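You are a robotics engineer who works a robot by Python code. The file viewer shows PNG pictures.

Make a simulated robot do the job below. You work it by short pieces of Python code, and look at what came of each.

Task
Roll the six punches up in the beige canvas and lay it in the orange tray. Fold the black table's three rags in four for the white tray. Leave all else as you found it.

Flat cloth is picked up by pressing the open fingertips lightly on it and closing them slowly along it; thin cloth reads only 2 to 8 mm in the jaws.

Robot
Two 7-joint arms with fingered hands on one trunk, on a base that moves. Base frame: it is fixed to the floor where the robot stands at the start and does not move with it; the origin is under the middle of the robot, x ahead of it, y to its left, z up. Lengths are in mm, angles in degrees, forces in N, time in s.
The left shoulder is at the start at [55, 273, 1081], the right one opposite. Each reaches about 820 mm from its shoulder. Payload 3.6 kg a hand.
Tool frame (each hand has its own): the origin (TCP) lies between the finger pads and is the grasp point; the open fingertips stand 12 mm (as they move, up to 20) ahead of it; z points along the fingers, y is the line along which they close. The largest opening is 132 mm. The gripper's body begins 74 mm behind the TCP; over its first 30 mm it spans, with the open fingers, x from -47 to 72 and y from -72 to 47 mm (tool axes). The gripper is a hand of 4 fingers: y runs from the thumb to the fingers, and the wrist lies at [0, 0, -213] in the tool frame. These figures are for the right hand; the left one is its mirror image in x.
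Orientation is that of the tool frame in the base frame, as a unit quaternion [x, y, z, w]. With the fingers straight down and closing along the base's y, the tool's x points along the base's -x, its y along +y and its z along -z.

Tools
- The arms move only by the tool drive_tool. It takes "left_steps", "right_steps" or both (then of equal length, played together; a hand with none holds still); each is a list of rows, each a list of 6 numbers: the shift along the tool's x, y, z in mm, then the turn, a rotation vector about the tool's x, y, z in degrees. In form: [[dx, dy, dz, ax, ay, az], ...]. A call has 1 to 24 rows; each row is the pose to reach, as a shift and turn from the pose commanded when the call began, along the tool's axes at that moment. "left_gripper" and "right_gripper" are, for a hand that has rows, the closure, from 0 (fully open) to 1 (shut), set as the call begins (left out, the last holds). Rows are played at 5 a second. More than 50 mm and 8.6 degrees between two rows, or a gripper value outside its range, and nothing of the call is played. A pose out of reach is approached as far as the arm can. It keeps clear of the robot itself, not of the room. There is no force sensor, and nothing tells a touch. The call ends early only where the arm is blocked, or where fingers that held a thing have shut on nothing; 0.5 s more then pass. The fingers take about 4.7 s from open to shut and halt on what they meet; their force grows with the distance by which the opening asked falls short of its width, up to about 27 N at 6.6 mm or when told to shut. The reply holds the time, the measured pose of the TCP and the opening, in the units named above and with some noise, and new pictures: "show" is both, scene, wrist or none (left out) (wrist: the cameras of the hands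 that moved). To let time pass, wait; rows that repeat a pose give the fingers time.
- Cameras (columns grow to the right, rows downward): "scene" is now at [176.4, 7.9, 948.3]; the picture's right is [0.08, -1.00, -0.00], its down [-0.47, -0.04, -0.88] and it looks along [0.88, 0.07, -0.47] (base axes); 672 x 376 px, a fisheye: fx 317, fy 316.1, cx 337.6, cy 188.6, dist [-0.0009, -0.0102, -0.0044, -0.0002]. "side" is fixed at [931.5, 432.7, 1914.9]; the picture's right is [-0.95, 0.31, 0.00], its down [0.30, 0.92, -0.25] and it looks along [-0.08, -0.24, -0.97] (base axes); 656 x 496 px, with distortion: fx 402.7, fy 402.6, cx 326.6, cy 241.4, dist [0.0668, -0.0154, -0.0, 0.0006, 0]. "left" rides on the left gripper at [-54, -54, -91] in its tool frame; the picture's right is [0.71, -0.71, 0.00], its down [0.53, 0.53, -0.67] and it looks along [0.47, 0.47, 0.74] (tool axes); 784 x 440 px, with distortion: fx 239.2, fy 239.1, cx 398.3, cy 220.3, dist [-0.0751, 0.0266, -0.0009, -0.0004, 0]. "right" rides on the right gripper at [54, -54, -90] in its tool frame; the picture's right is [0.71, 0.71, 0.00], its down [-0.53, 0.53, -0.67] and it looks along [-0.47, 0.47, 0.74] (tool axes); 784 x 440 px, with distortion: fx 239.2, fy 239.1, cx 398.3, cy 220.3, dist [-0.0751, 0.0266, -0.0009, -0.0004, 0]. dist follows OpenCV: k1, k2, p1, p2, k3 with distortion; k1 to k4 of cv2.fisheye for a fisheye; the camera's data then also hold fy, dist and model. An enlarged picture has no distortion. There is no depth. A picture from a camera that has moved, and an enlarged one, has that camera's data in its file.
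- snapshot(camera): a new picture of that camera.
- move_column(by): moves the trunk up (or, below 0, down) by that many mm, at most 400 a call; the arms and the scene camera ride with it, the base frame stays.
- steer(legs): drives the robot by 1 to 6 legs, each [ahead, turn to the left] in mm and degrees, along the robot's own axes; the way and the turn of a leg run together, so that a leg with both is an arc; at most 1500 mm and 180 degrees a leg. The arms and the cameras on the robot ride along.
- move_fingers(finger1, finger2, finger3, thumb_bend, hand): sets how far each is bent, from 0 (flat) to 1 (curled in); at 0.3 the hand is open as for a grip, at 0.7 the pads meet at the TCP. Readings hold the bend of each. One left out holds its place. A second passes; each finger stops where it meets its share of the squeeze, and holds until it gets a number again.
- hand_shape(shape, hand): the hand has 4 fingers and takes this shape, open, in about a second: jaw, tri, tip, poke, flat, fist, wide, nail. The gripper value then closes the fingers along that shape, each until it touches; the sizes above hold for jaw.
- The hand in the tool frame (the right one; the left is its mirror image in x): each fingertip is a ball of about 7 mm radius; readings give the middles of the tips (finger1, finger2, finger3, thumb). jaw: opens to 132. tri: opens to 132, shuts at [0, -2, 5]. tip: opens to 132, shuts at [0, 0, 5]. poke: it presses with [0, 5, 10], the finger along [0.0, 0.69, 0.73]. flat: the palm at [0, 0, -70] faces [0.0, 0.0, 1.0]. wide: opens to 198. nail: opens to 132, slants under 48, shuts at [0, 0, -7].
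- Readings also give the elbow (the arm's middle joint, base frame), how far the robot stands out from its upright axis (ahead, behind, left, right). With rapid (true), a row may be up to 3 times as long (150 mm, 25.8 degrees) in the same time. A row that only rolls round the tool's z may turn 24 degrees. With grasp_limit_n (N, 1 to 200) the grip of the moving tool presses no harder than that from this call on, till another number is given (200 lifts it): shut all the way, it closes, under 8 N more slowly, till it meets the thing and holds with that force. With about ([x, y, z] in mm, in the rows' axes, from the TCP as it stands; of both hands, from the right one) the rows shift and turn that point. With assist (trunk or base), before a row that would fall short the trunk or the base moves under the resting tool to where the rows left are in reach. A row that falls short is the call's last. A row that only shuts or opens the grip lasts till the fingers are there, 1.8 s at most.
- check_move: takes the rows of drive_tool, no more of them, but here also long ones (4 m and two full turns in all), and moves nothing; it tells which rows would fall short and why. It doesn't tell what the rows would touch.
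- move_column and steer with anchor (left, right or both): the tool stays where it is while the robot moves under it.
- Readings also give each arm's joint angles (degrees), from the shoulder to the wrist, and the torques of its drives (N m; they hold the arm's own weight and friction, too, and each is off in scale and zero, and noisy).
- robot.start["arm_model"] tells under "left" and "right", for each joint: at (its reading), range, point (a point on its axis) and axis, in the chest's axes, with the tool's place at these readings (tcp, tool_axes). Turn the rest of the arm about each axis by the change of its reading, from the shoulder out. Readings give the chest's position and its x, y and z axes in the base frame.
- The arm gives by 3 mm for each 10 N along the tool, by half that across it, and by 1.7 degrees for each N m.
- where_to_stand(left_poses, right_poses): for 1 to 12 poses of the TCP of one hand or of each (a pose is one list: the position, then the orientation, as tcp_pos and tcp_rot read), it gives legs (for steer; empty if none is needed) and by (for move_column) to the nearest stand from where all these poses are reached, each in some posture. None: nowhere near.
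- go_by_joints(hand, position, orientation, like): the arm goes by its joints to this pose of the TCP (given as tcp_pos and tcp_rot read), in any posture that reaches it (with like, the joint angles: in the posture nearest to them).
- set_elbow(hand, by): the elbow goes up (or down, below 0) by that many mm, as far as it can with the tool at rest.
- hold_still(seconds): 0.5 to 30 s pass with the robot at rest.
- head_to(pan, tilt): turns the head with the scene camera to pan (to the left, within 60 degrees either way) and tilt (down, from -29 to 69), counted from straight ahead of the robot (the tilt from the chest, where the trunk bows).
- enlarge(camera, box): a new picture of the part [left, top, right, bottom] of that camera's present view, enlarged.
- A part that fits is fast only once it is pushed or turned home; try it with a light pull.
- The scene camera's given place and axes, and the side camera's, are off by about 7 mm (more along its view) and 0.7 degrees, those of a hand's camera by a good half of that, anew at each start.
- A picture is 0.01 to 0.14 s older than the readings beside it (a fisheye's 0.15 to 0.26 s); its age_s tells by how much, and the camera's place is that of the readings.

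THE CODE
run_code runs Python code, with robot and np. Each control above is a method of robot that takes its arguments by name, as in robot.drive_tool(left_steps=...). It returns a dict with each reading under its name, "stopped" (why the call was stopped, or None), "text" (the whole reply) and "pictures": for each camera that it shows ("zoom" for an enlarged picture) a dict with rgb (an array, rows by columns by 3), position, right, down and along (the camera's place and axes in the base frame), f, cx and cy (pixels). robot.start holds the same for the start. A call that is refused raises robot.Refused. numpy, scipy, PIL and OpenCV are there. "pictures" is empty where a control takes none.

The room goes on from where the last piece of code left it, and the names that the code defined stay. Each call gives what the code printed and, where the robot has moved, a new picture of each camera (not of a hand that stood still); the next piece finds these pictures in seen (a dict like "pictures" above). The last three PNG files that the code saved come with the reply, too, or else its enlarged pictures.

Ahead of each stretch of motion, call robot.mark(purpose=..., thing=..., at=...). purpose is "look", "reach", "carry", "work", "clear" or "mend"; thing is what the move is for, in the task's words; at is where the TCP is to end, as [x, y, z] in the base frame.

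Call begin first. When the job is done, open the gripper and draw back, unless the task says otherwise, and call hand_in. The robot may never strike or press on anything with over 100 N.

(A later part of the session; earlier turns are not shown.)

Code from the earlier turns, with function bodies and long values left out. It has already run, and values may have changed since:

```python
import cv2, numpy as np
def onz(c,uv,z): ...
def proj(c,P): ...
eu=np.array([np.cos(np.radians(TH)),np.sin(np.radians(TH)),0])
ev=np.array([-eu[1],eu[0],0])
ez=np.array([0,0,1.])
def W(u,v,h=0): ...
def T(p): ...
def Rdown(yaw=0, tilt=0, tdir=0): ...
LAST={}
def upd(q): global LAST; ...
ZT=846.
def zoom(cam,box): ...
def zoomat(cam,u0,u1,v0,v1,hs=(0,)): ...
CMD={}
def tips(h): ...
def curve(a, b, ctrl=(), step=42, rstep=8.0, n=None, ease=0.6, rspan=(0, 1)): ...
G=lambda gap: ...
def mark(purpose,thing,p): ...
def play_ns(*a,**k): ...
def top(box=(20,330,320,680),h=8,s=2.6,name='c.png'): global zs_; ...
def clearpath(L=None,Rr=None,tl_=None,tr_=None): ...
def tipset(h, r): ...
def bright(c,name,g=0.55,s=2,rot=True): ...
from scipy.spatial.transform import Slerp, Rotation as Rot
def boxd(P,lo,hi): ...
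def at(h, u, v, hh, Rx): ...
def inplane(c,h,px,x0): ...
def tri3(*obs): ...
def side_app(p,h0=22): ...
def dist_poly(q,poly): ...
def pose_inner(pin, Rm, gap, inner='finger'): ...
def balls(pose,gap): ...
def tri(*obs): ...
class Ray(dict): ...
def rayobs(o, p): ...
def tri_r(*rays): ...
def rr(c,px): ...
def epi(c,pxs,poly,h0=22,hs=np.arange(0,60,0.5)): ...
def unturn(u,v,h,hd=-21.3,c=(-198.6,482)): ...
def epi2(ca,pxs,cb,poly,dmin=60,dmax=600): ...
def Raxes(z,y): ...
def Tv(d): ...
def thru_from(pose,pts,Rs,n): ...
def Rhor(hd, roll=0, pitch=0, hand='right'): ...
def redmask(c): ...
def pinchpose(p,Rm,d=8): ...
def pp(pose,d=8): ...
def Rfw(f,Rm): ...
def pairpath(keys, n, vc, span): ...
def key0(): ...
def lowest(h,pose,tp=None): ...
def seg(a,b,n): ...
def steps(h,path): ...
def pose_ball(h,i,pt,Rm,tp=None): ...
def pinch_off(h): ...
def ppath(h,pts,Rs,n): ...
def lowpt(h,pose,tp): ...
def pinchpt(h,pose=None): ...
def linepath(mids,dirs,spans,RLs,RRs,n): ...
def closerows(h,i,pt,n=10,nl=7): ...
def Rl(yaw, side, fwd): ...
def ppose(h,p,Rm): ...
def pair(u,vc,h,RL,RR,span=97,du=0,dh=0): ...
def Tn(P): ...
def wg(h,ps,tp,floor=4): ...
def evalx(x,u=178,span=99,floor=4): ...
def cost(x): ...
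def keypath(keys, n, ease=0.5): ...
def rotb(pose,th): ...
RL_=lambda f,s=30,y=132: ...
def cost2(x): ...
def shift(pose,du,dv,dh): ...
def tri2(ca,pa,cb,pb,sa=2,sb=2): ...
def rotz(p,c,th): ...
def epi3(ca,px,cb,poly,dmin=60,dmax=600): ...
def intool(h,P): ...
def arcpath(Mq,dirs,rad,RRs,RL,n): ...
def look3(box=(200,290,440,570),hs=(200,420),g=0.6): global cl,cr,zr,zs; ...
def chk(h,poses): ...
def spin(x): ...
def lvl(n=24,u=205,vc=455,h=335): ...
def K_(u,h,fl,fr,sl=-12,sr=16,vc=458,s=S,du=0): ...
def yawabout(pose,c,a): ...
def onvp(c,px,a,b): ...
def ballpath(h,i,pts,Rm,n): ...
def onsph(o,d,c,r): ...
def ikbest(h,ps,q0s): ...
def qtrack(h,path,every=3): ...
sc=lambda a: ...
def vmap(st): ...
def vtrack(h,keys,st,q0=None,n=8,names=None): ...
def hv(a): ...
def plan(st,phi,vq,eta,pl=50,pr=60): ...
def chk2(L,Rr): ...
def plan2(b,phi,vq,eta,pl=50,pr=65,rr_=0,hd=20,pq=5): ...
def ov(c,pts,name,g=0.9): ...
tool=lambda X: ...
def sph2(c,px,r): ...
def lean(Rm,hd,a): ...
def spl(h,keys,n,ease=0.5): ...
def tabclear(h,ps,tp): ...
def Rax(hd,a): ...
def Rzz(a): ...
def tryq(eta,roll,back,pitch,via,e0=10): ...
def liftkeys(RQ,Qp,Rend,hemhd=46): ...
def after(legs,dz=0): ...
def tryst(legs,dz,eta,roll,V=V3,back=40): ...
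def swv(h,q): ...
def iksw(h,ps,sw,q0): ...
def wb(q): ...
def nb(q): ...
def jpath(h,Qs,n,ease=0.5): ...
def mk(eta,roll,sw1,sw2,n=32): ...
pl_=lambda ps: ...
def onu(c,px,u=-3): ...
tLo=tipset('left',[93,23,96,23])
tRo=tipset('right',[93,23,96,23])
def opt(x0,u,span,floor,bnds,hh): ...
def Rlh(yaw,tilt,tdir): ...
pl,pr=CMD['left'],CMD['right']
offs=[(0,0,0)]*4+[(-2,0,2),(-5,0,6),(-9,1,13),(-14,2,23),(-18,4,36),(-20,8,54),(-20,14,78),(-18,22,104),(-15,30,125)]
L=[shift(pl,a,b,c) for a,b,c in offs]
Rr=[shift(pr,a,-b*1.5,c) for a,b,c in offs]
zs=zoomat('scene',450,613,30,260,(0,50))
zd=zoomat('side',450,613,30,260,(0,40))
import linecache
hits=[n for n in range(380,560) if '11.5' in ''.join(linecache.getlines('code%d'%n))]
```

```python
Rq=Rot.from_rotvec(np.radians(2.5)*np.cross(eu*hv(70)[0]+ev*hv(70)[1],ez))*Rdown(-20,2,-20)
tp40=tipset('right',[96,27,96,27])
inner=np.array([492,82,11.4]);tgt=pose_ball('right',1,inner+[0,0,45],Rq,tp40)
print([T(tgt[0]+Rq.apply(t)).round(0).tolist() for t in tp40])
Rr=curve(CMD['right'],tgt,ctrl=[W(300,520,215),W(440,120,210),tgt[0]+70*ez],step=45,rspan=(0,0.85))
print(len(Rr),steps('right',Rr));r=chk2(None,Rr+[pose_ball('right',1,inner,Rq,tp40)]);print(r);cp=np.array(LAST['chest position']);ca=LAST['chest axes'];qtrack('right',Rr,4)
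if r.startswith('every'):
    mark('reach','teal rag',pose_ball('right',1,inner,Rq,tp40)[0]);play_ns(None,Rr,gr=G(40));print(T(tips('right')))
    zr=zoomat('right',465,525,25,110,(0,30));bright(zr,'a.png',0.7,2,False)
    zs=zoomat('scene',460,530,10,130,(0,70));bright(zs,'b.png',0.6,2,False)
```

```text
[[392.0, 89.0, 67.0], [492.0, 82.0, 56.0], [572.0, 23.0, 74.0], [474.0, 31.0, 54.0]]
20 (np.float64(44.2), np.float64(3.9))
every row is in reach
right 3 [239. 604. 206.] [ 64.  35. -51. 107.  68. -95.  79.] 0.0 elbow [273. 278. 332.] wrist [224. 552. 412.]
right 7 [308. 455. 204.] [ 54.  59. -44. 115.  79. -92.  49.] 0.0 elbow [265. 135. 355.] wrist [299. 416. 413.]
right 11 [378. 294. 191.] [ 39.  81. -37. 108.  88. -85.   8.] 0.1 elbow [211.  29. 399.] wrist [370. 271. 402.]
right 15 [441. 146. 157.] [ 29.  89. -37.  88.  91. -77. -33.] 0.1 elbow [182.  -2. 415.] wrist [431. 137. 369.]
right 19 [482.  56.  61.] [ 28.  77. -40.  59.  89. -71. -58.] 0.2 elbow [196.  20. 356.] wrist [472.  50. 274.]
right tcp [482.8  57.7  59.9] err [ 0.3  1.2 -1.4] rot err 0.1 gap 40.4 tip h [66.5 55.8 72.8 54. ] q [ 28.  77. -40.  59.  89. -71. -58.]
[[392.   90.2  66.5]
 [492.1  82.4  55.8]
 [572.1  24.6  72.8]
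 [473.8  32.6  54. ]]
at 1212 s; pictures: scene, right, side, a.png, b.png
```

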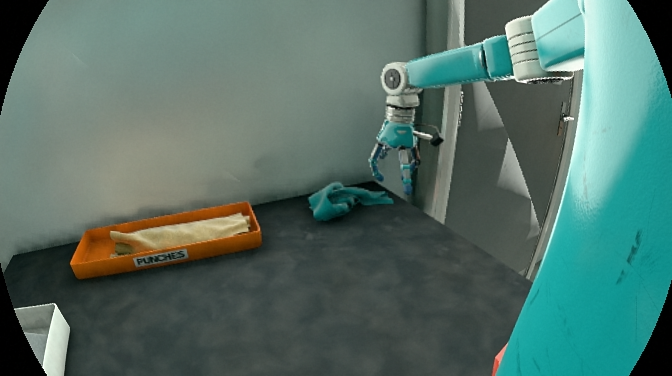

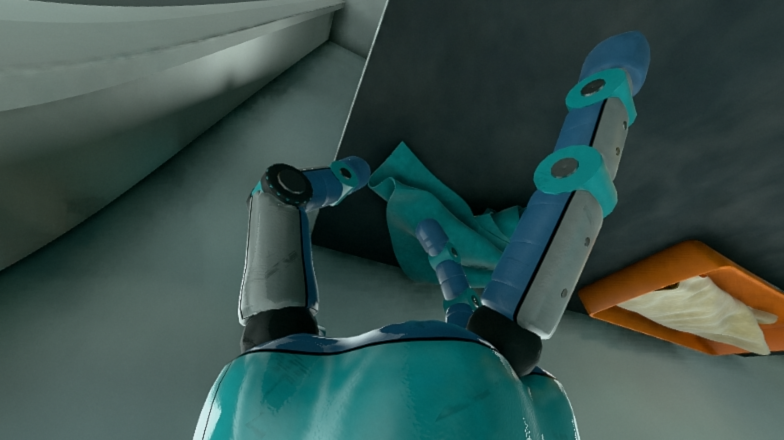

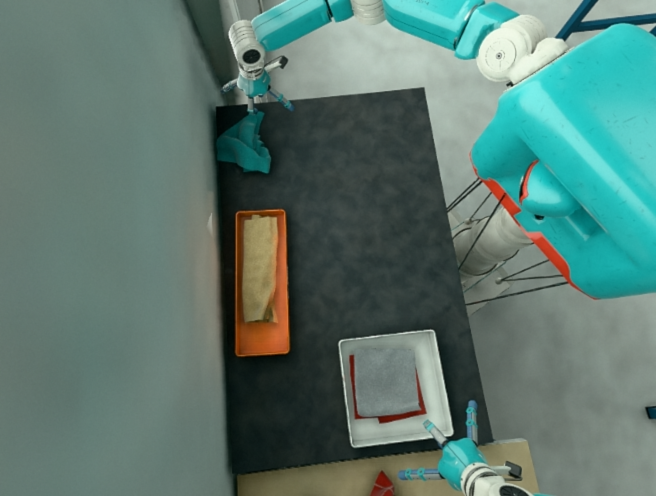

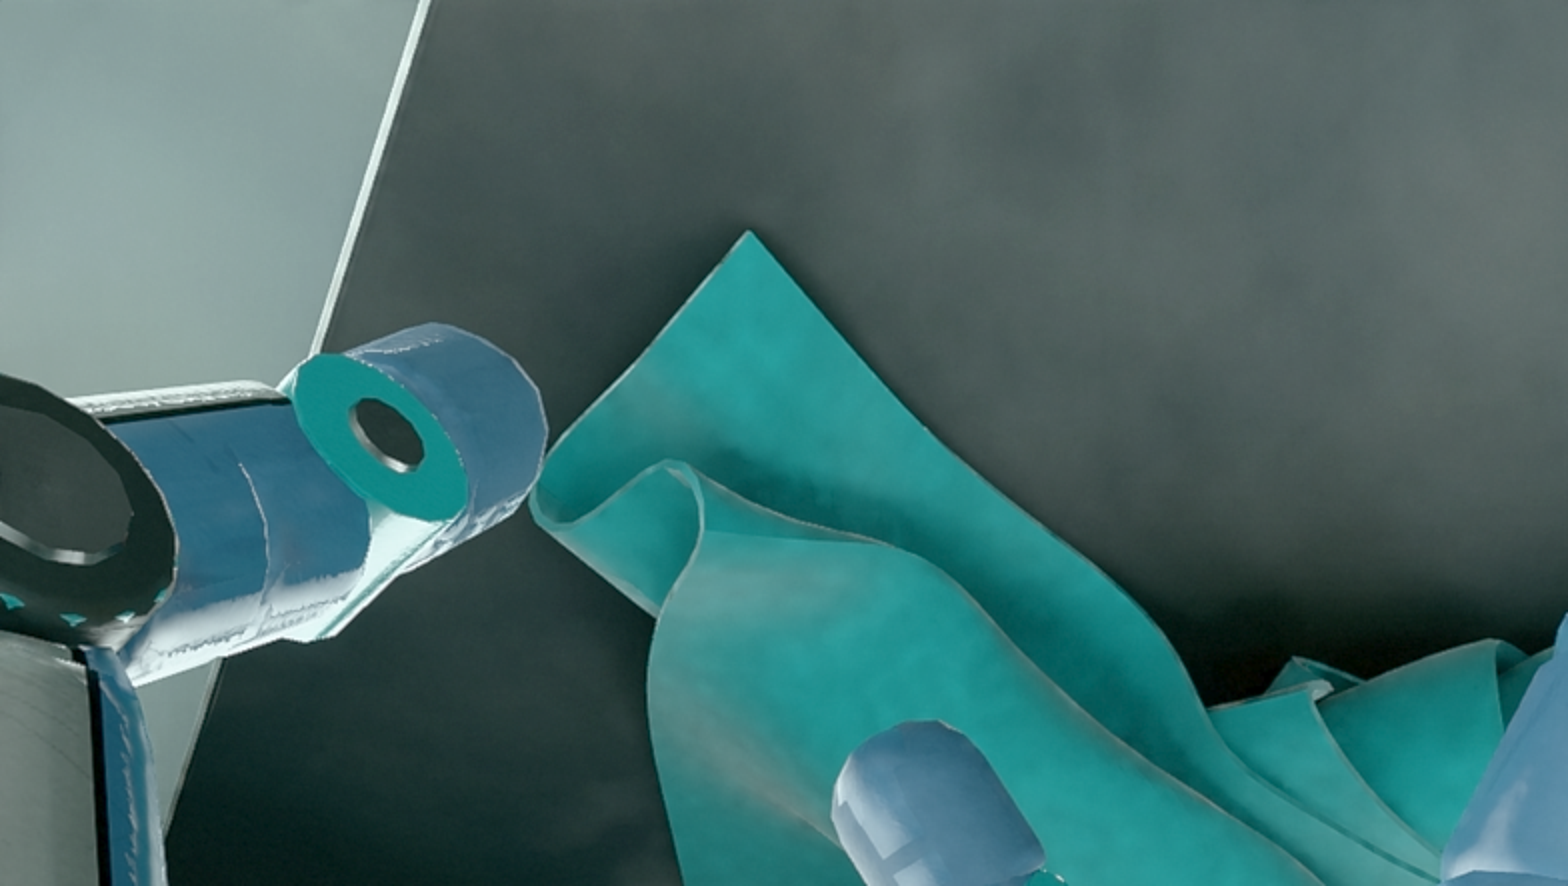

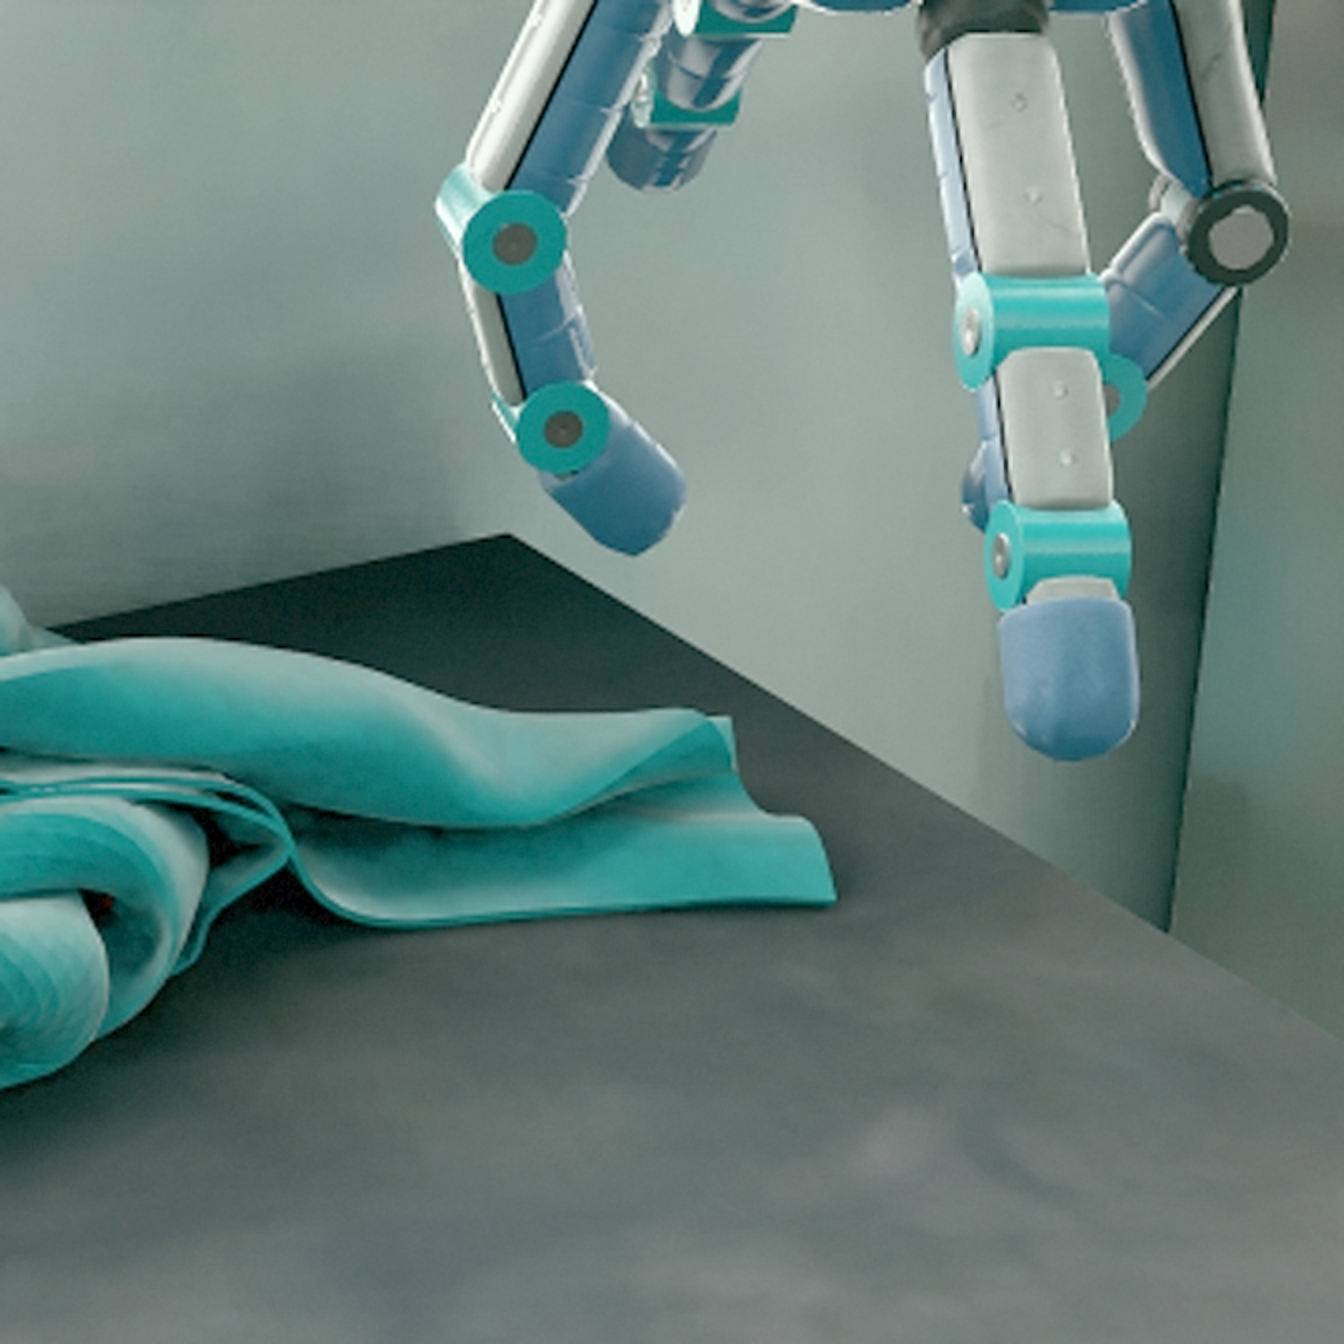

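```python
zr0=zr
for nm,px,h in [('corner',(748,233),2),('hem1',(925,428),3),('hem2',(1060,540),3),('hem3',(1160,630),4),('archend',(640,360),8),('lobe',(535,500),10),('tip',(672,462),20),('fold1',(800,520),14),('fold2',(900,548),11),('fold3',(975,600),11),('fold4',(1090,715),14),('edge',(425,0),0),('edge2',(320,350),0)]:
    print(nm,T(onz(zr,(px[0]/2,px[1]/2),ZT+h)))
print(tri2(zr,(748,233),zs,(835,900)),tri2(zr,(672,462),zs,(712,718)))
print('finger2 seen',T(tips('right')[1]),2*proj(zs,tips('right')[1]),2*proj(zs,tips('right')[0]))
```

```text
corner [472.9  55.9   2. ]
hem1 [485.4  84.2   3. ]
hem2 [492.5 107.4   3. ]
hem3 [498.7 126.6   4. ]
archend [487.9  50.2   8. ]
lobe [508.3  45.9  10. ]
tip [490.7  55.3  20. ]
fold1 [495.7  72.9  14. ]
fold2 [496.5  86.5  11. ]
fold3 [499.6  98.5  11. ]
fold4 [507.7 120.   14. ]
edge [465.4  18.6   0. ]
edge2 [506.2  19.    0. ]
(array([471.3,  54.9,   3.9]), [0.9, 0.9]) (array([493.8,  57.2,  20.3]), [3.2, 3.2])
finger2 seen [492.1  82.4  55.8] [602.7 538.3] [1031.   753.9]
at 1212 s; pictures: none, as the robot has not moved
```

```python
print('corner',2*proj(zs,W(474,54,2)),'seen (835,900); table corner',2*proj(zs,W(614,19,0)),'seen (510,535)')
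ps=pose_ball('right',1,(492,79,11.4),Rq);print([T(ps[0]+Rq.apply(t)).round(1).tolist() for t in LAST['right_fingertips']])
mid=shift(ps,-8,2,13)
path=curve(CMD['right'],shift(ps,-1,0,3),ctrl=[mid[0]+12*ez,mid[0]],n=6)
play_ns(None,path);print(T(tips('right')),LAST['right_fingertips'],LAST['right_joint torques'])
zr=zoom('right',[300,120,500,290]);bright(zr,'a.png',0.7,2,False)
zs=zoomat('scene',460,530,10,130,(0,50));bright(zs,'b.png',0.6,2,False)
```

```text
corner [822.2 900.2] seen (835,900); table corner [483.8 531.7] seen (510,535)
[[391.9, 86.8, 21.9], [492.0, 79.0, 11.4], [572.0, 21.2, 28.5], [473.7, 29.2, 9.5]]
right tcp [482.4  55.9  16.5] err [ 0.7  1.6 -1.9] rot err 0.2 gap 40.4 tip h [23.  12.4 29.4 10.6] q [ 28.  72. -41.  53.  88. -68. -61.]
[[391.7  88.6  23. ]
 [491.8  80.6  12.4]
 [571.7  22.7  29.4]
 [473.4  30.8  10.6]] [[96.2, -0.2, -9.8], [-0.1, 26.2, 5.2], [-95.6, 0.0, -9.7], [0.0, -26.9, 4.8]] [8.41, 13.26, 3.44, -0.38, 0.04, -0.09, 0.17]
at 1214 s; pictures: scene, right, side, a.png, b.png
```

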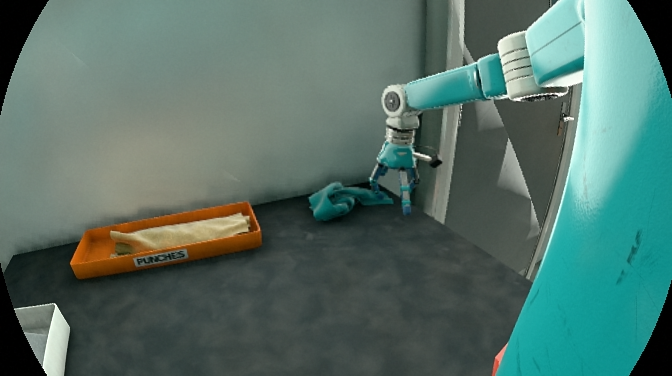

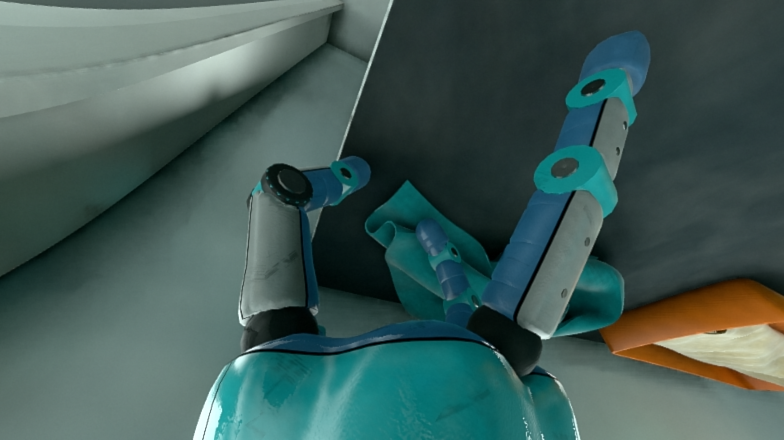

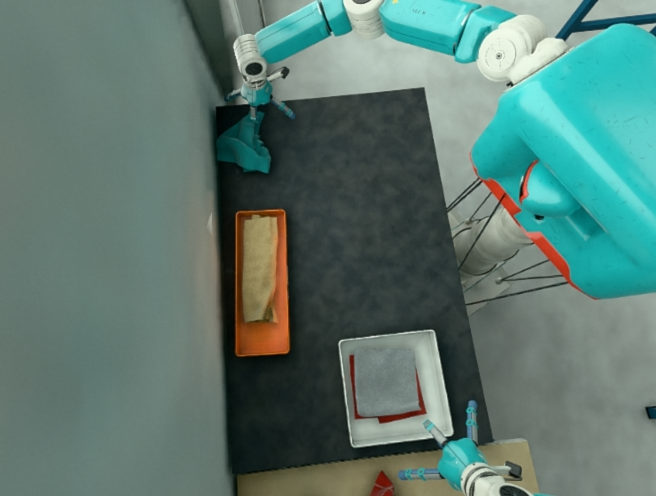

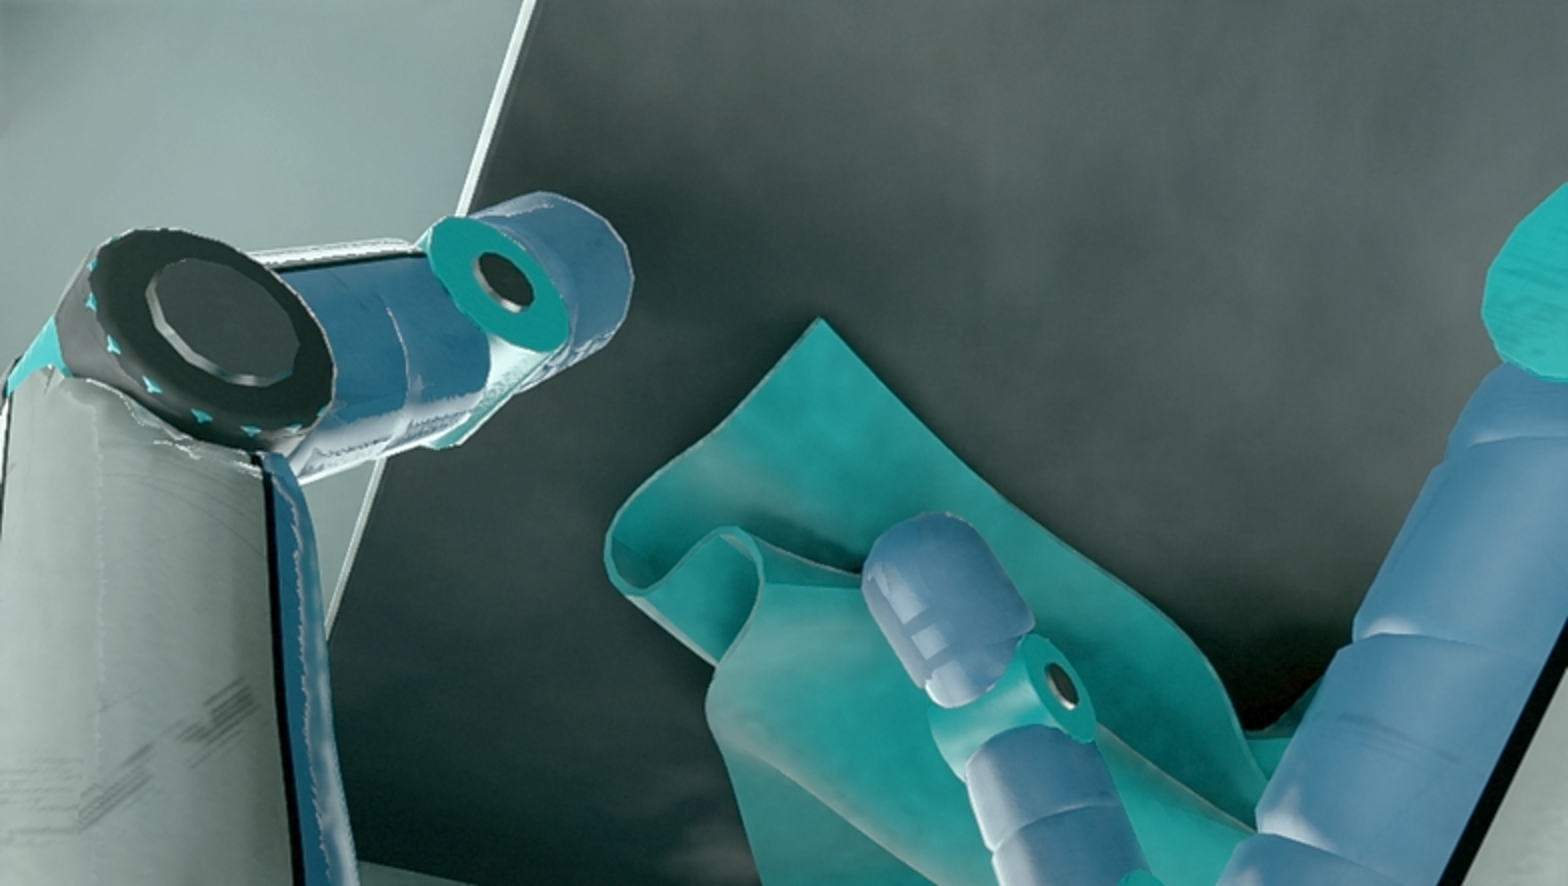

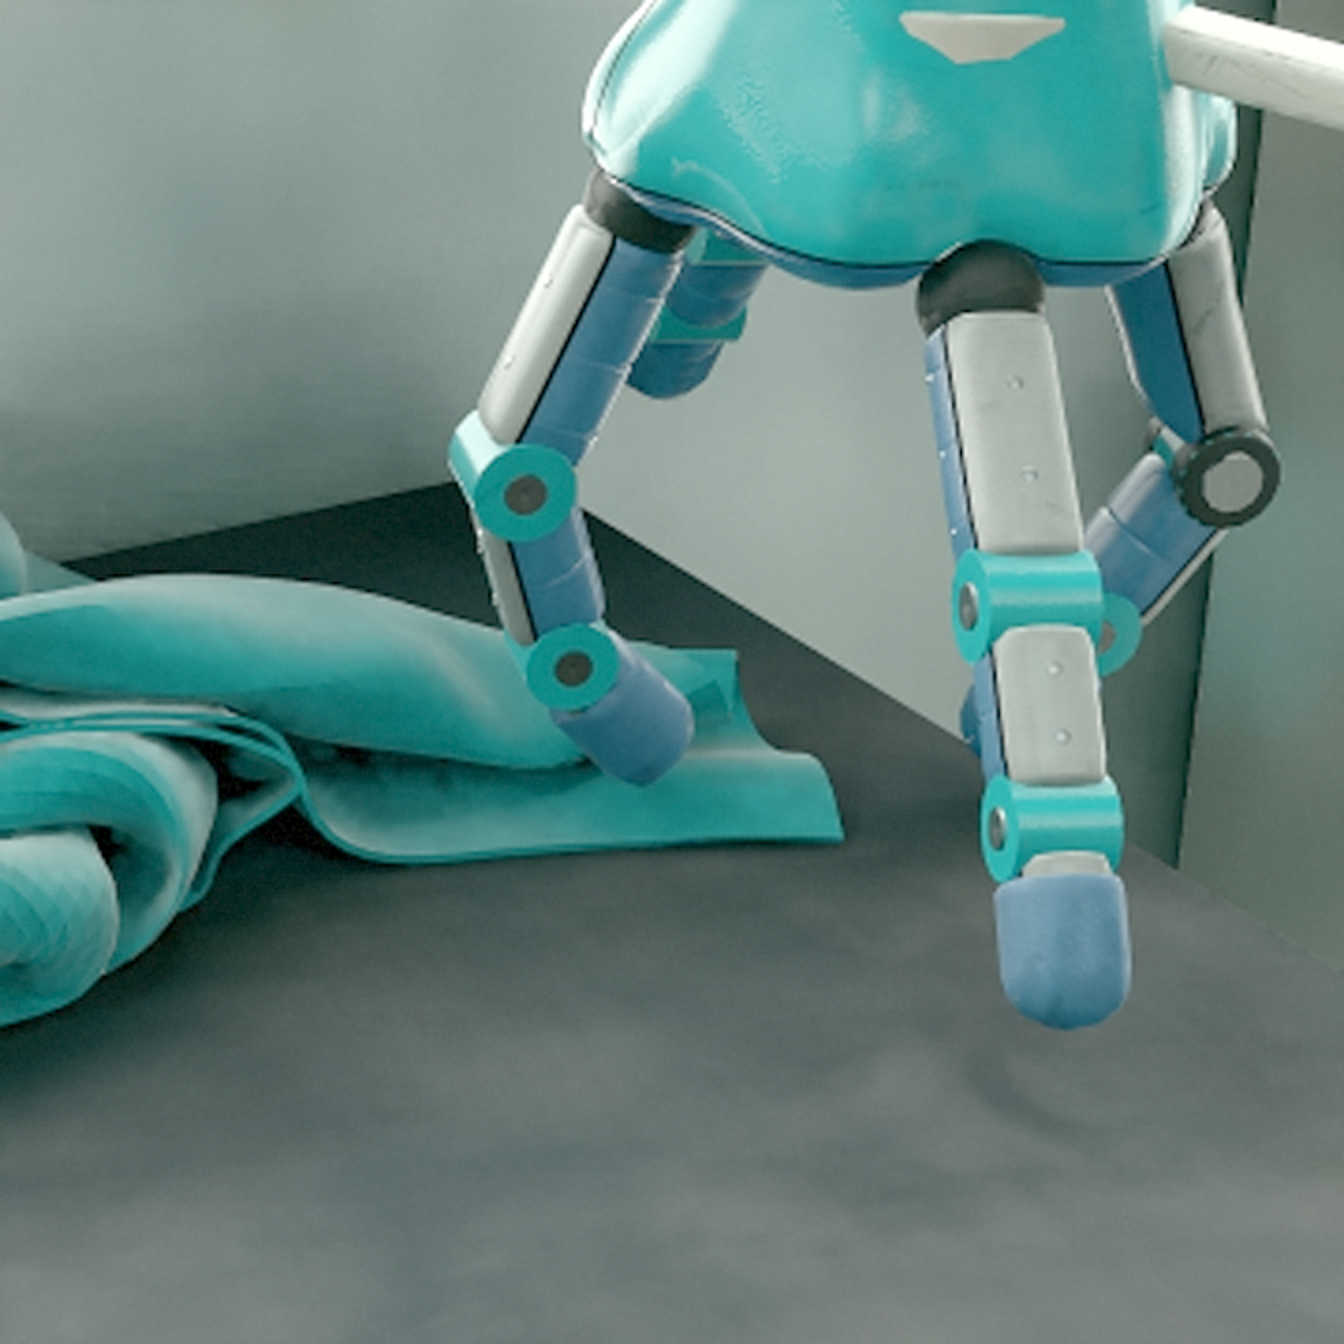

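```python
print('corner',tri2(zr0,(748,233),zr,(820,318)),'lobe',tri2(zr0,(533,500),zr,(606,555)),'hem',tri2(zr0,(1160,630),zr,(1190,640)))
print('finger2 proj',2*proj(zs,tips('right')[1]),'seen (648,733); finger1',2*proj(zs,tips('right')[0]),'seen (1063,965)')
print('px per mm',(2*proj(zs,tips('right')[1]+ez)-2*proj(zs,tips('right')[1])))
print(tri2(zr,(820,318),zs,(843,838)))
for nm,px,h in [('corner',(820,318),-1),('hem',(1000,495),0),('hem',(1130,585),0)]: print(nm,T(onz(zr,(px[0]/2,px[1]/2),ZT+h)))
print(2*proj(zr,tips('right')[1]),2*proj(zr,tips('right')[3]))
```

```text
corner (array([475.3,  57.3,  -3.5]), [0.2, 0.2]) lobe (array([513.1,  46.8,   3.6]), [0.0, 0.0]) hem (array([507.4, 135.8,  -9.1]), [0.6, 0.6])
finger2 proj [605.2 756.6] seen (648,733); finger1 [1018.7 1007.1] seen (1063,965)
px per mm [ 0.4 -6.4]
(array([470.4,  54.8,   3.5]), [0.3, 0.3])
corner [473.6  56.6  -1. ]
hem [487.2  87.6   0. ]
hem [494.  111.8   0. ]
[941.1 578.4] [577.5 295.4]
at 1214 s; pictures: none, as the robot has not moved
```

```python
t1=shift(CMD['right'],2,-2,-7)
play_ns(None,seg(CMD['right'],t1,3));print(T(tips('right')),LAST['right_fingertips'],LAST['right_joint torques'])
zr=zoom('right',[300,120,500,290]);bright(zr,'a.png',0.7,2,False)
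zs=zoomat('scene',460,530,10,130,(0,50));bright(zs,'b.png',0.6,2,False)
```

```text
right tcp [483.6  53.1  12.3] err [-0.2  0.8  0.9] rot err 0.3 gap 40.8 tip h [19.   7.8 25.   6.2] q [ 28.  71. -41.  50.  87. -67. -62.]
[[392.9  86.   19. ]
 [492.9  78.8   7.8]
 [572.7  19.6  25. ]
 [474.5  28.4   6.2]] [[96.2, -0.2, -9.8], [0.3, 27.2, 5.6], [-95.6, 0.0, -9.7], [0.1, -26.5, 5.0]] [8.51, 11.9, 2.76, -0.97, -0.08, 0.18, 0.09]
at 1215 s; pictures: scene, right, side, a.png, b.png
```

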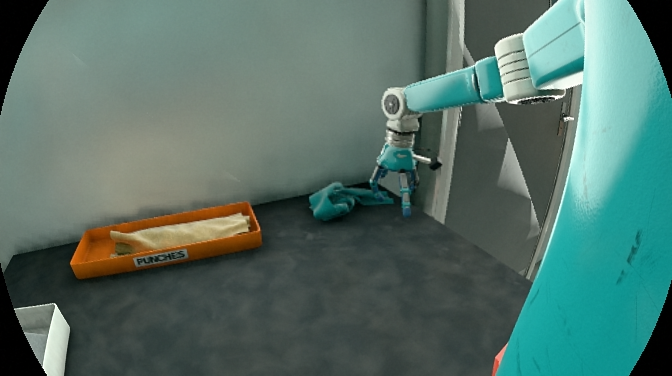

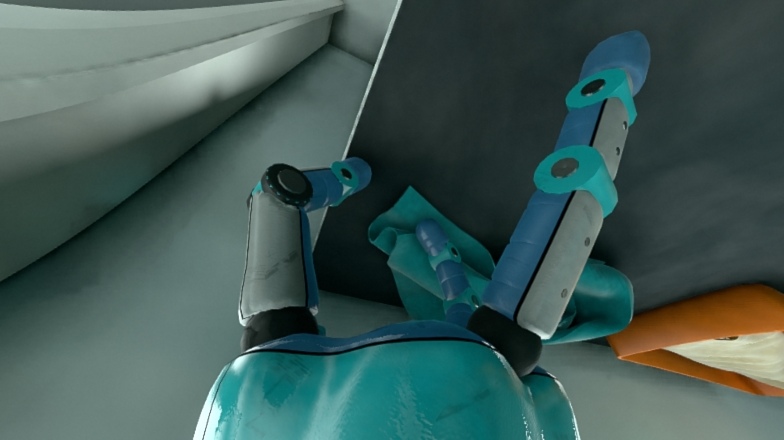

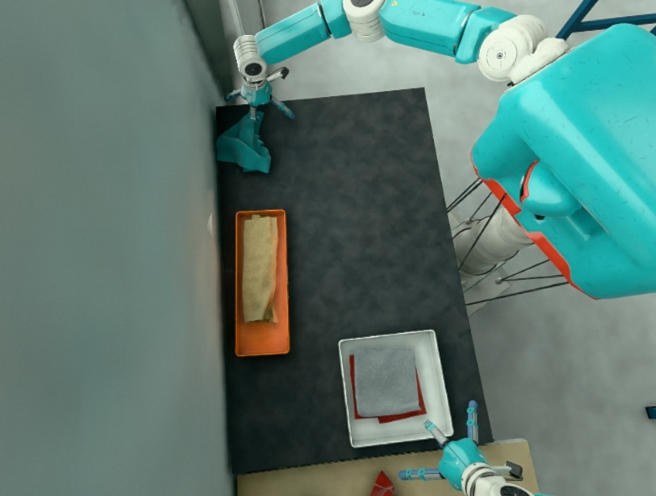

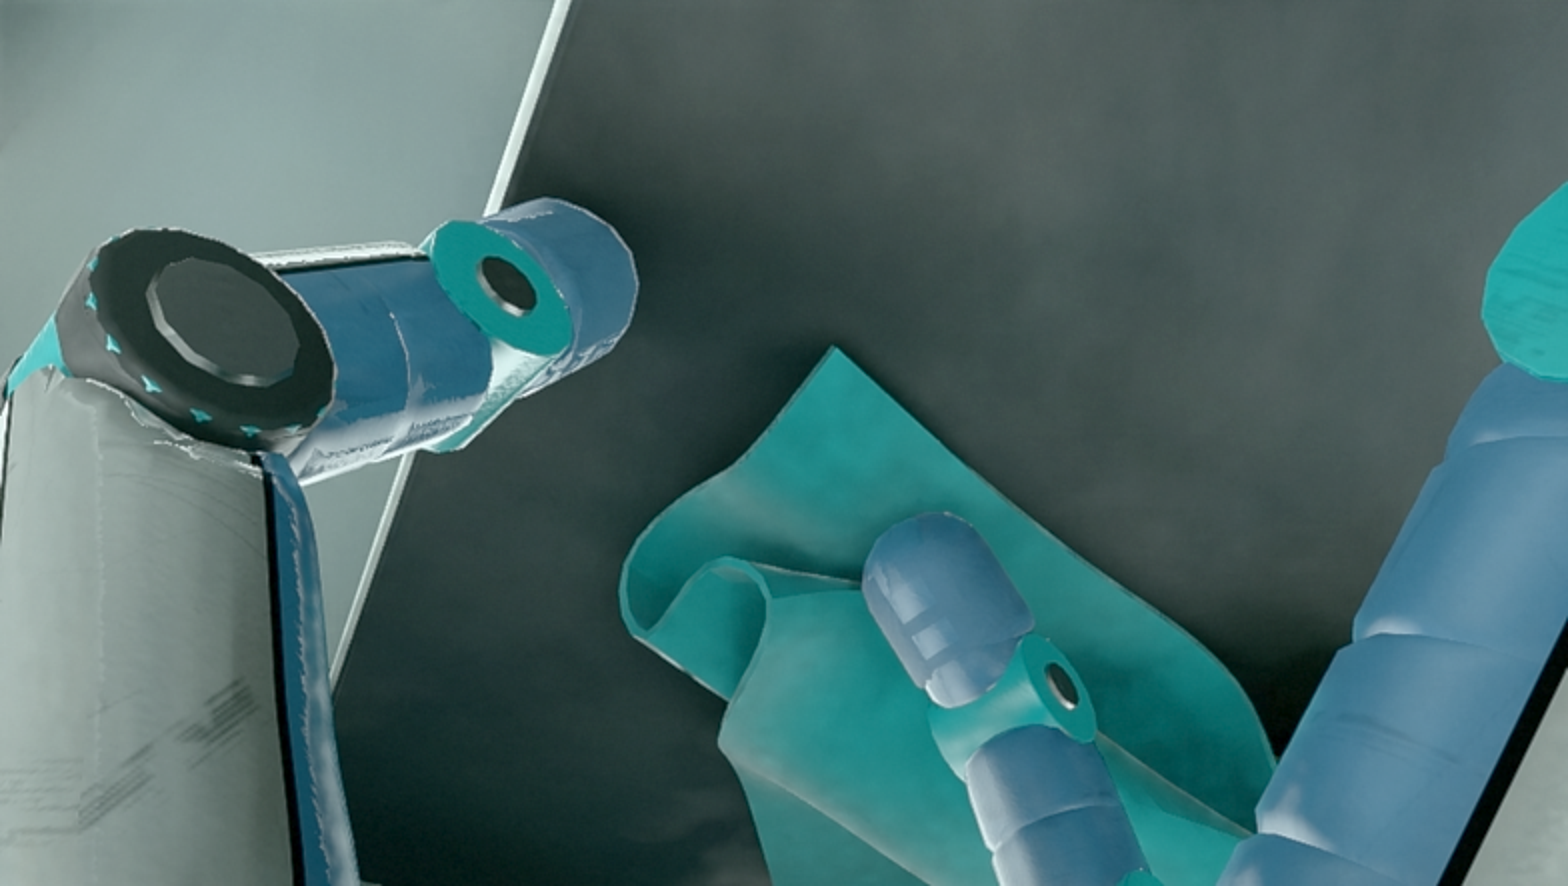

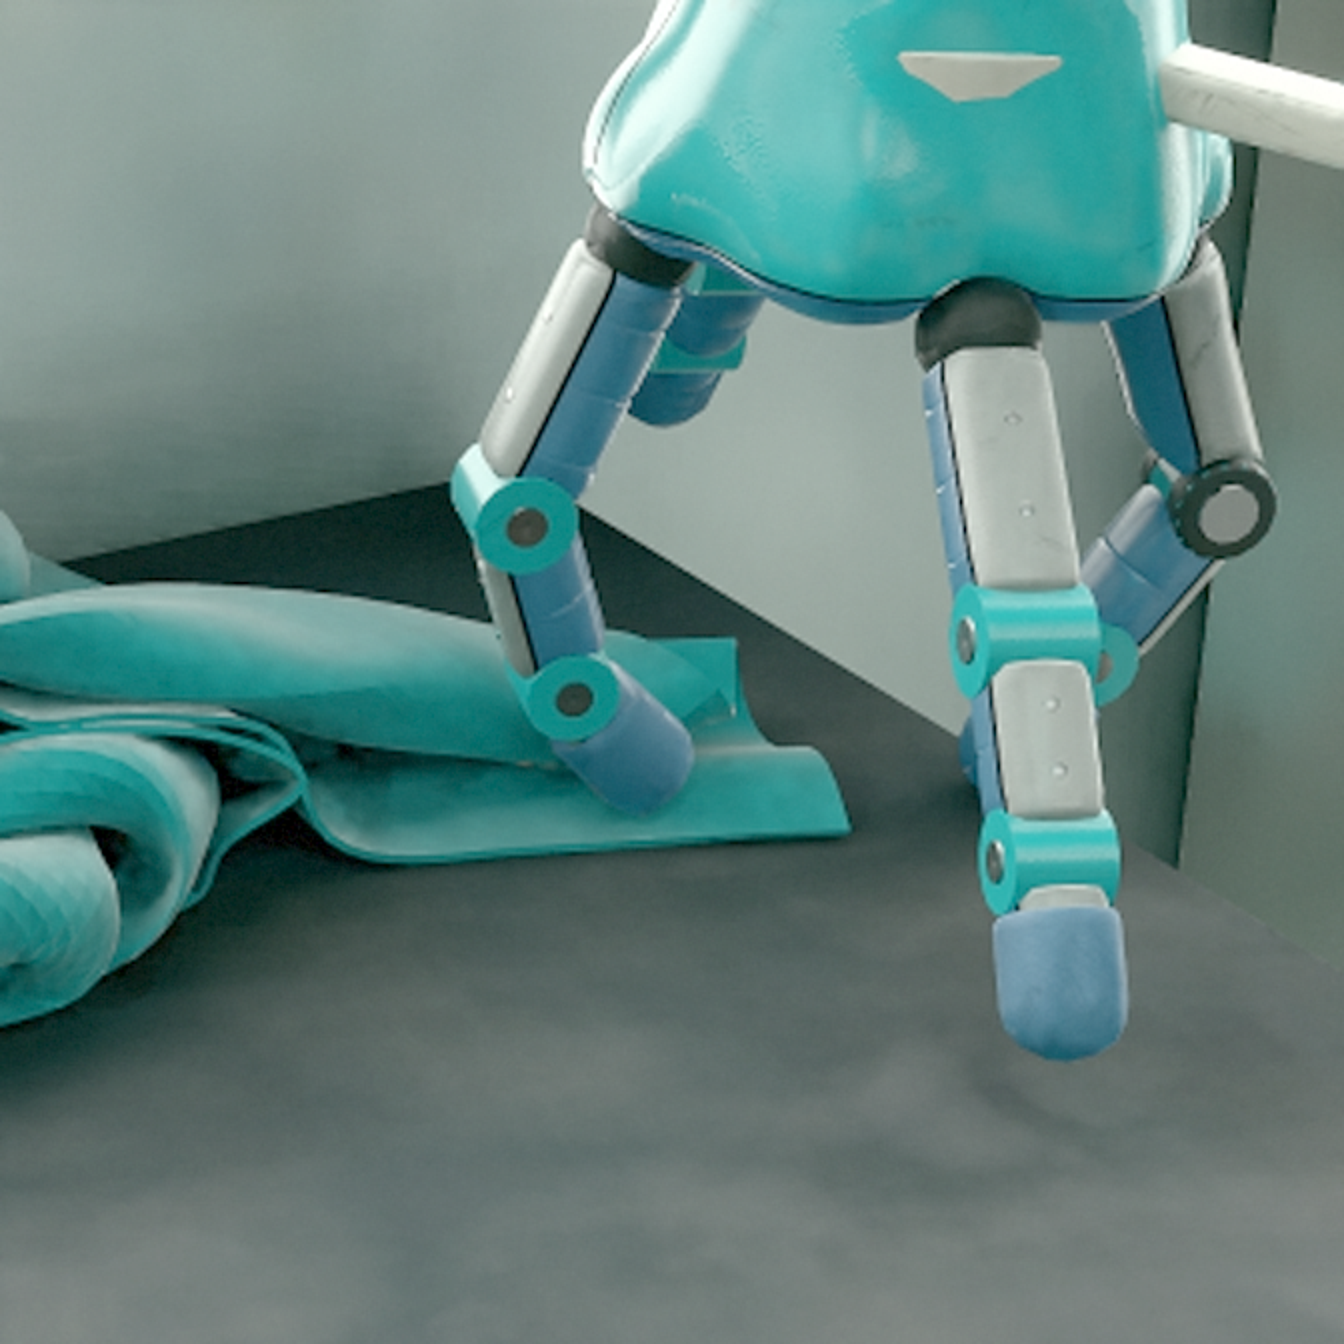

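```python
ps=CMD['right'];dv=ps[1].apply([0,1,0]);dv=dv-ez*(dv@ez);dv/=np.linalg.norm(dv)
path=[(ps[0]+dv*s+ez*s/17*0.8,ps[1]) for s in (1.5,4,6.5,9,11.5,14,16,17,17,17,17)]
play_ns(None,path,gr=1);print(T(tips('right')),LAST['right_fingertips'],LAST['right_joint torques'])
zr=zoom('right',[300,120,500,290]);bright(zr,'a.png',0.7,2,False)
zs=zoomat('scene',460,530,10,130,(0,50));bright(zs,'b.png',0.6,2,False)
```

```text
right tcp [490.8  68.9  14.7] err [1.3 0.6 2.5] rot err 0.2 gap 0.0 tip h [16.6  6.2 22.2  8.5] q [ 30.  70. -41.  50.  86. -68. -60.]
[[406.4 100.4  16.6]
 [492.1  70.2   6.2]
 [575.   37.7  22.2]
 [490.6  65.    8.5]] [[90.0, 0.6, -5.3], [-0.4, 1.3, 8.6], [-90.0, 0.0, -4.1], [-0.9, -4.0, 6.1]] [6.3, 9.99, 1.86, -0.49, 0.15, 0.04, 0.15]
at 1220 s; pictures: scene, right, side, a.png, b.png
```

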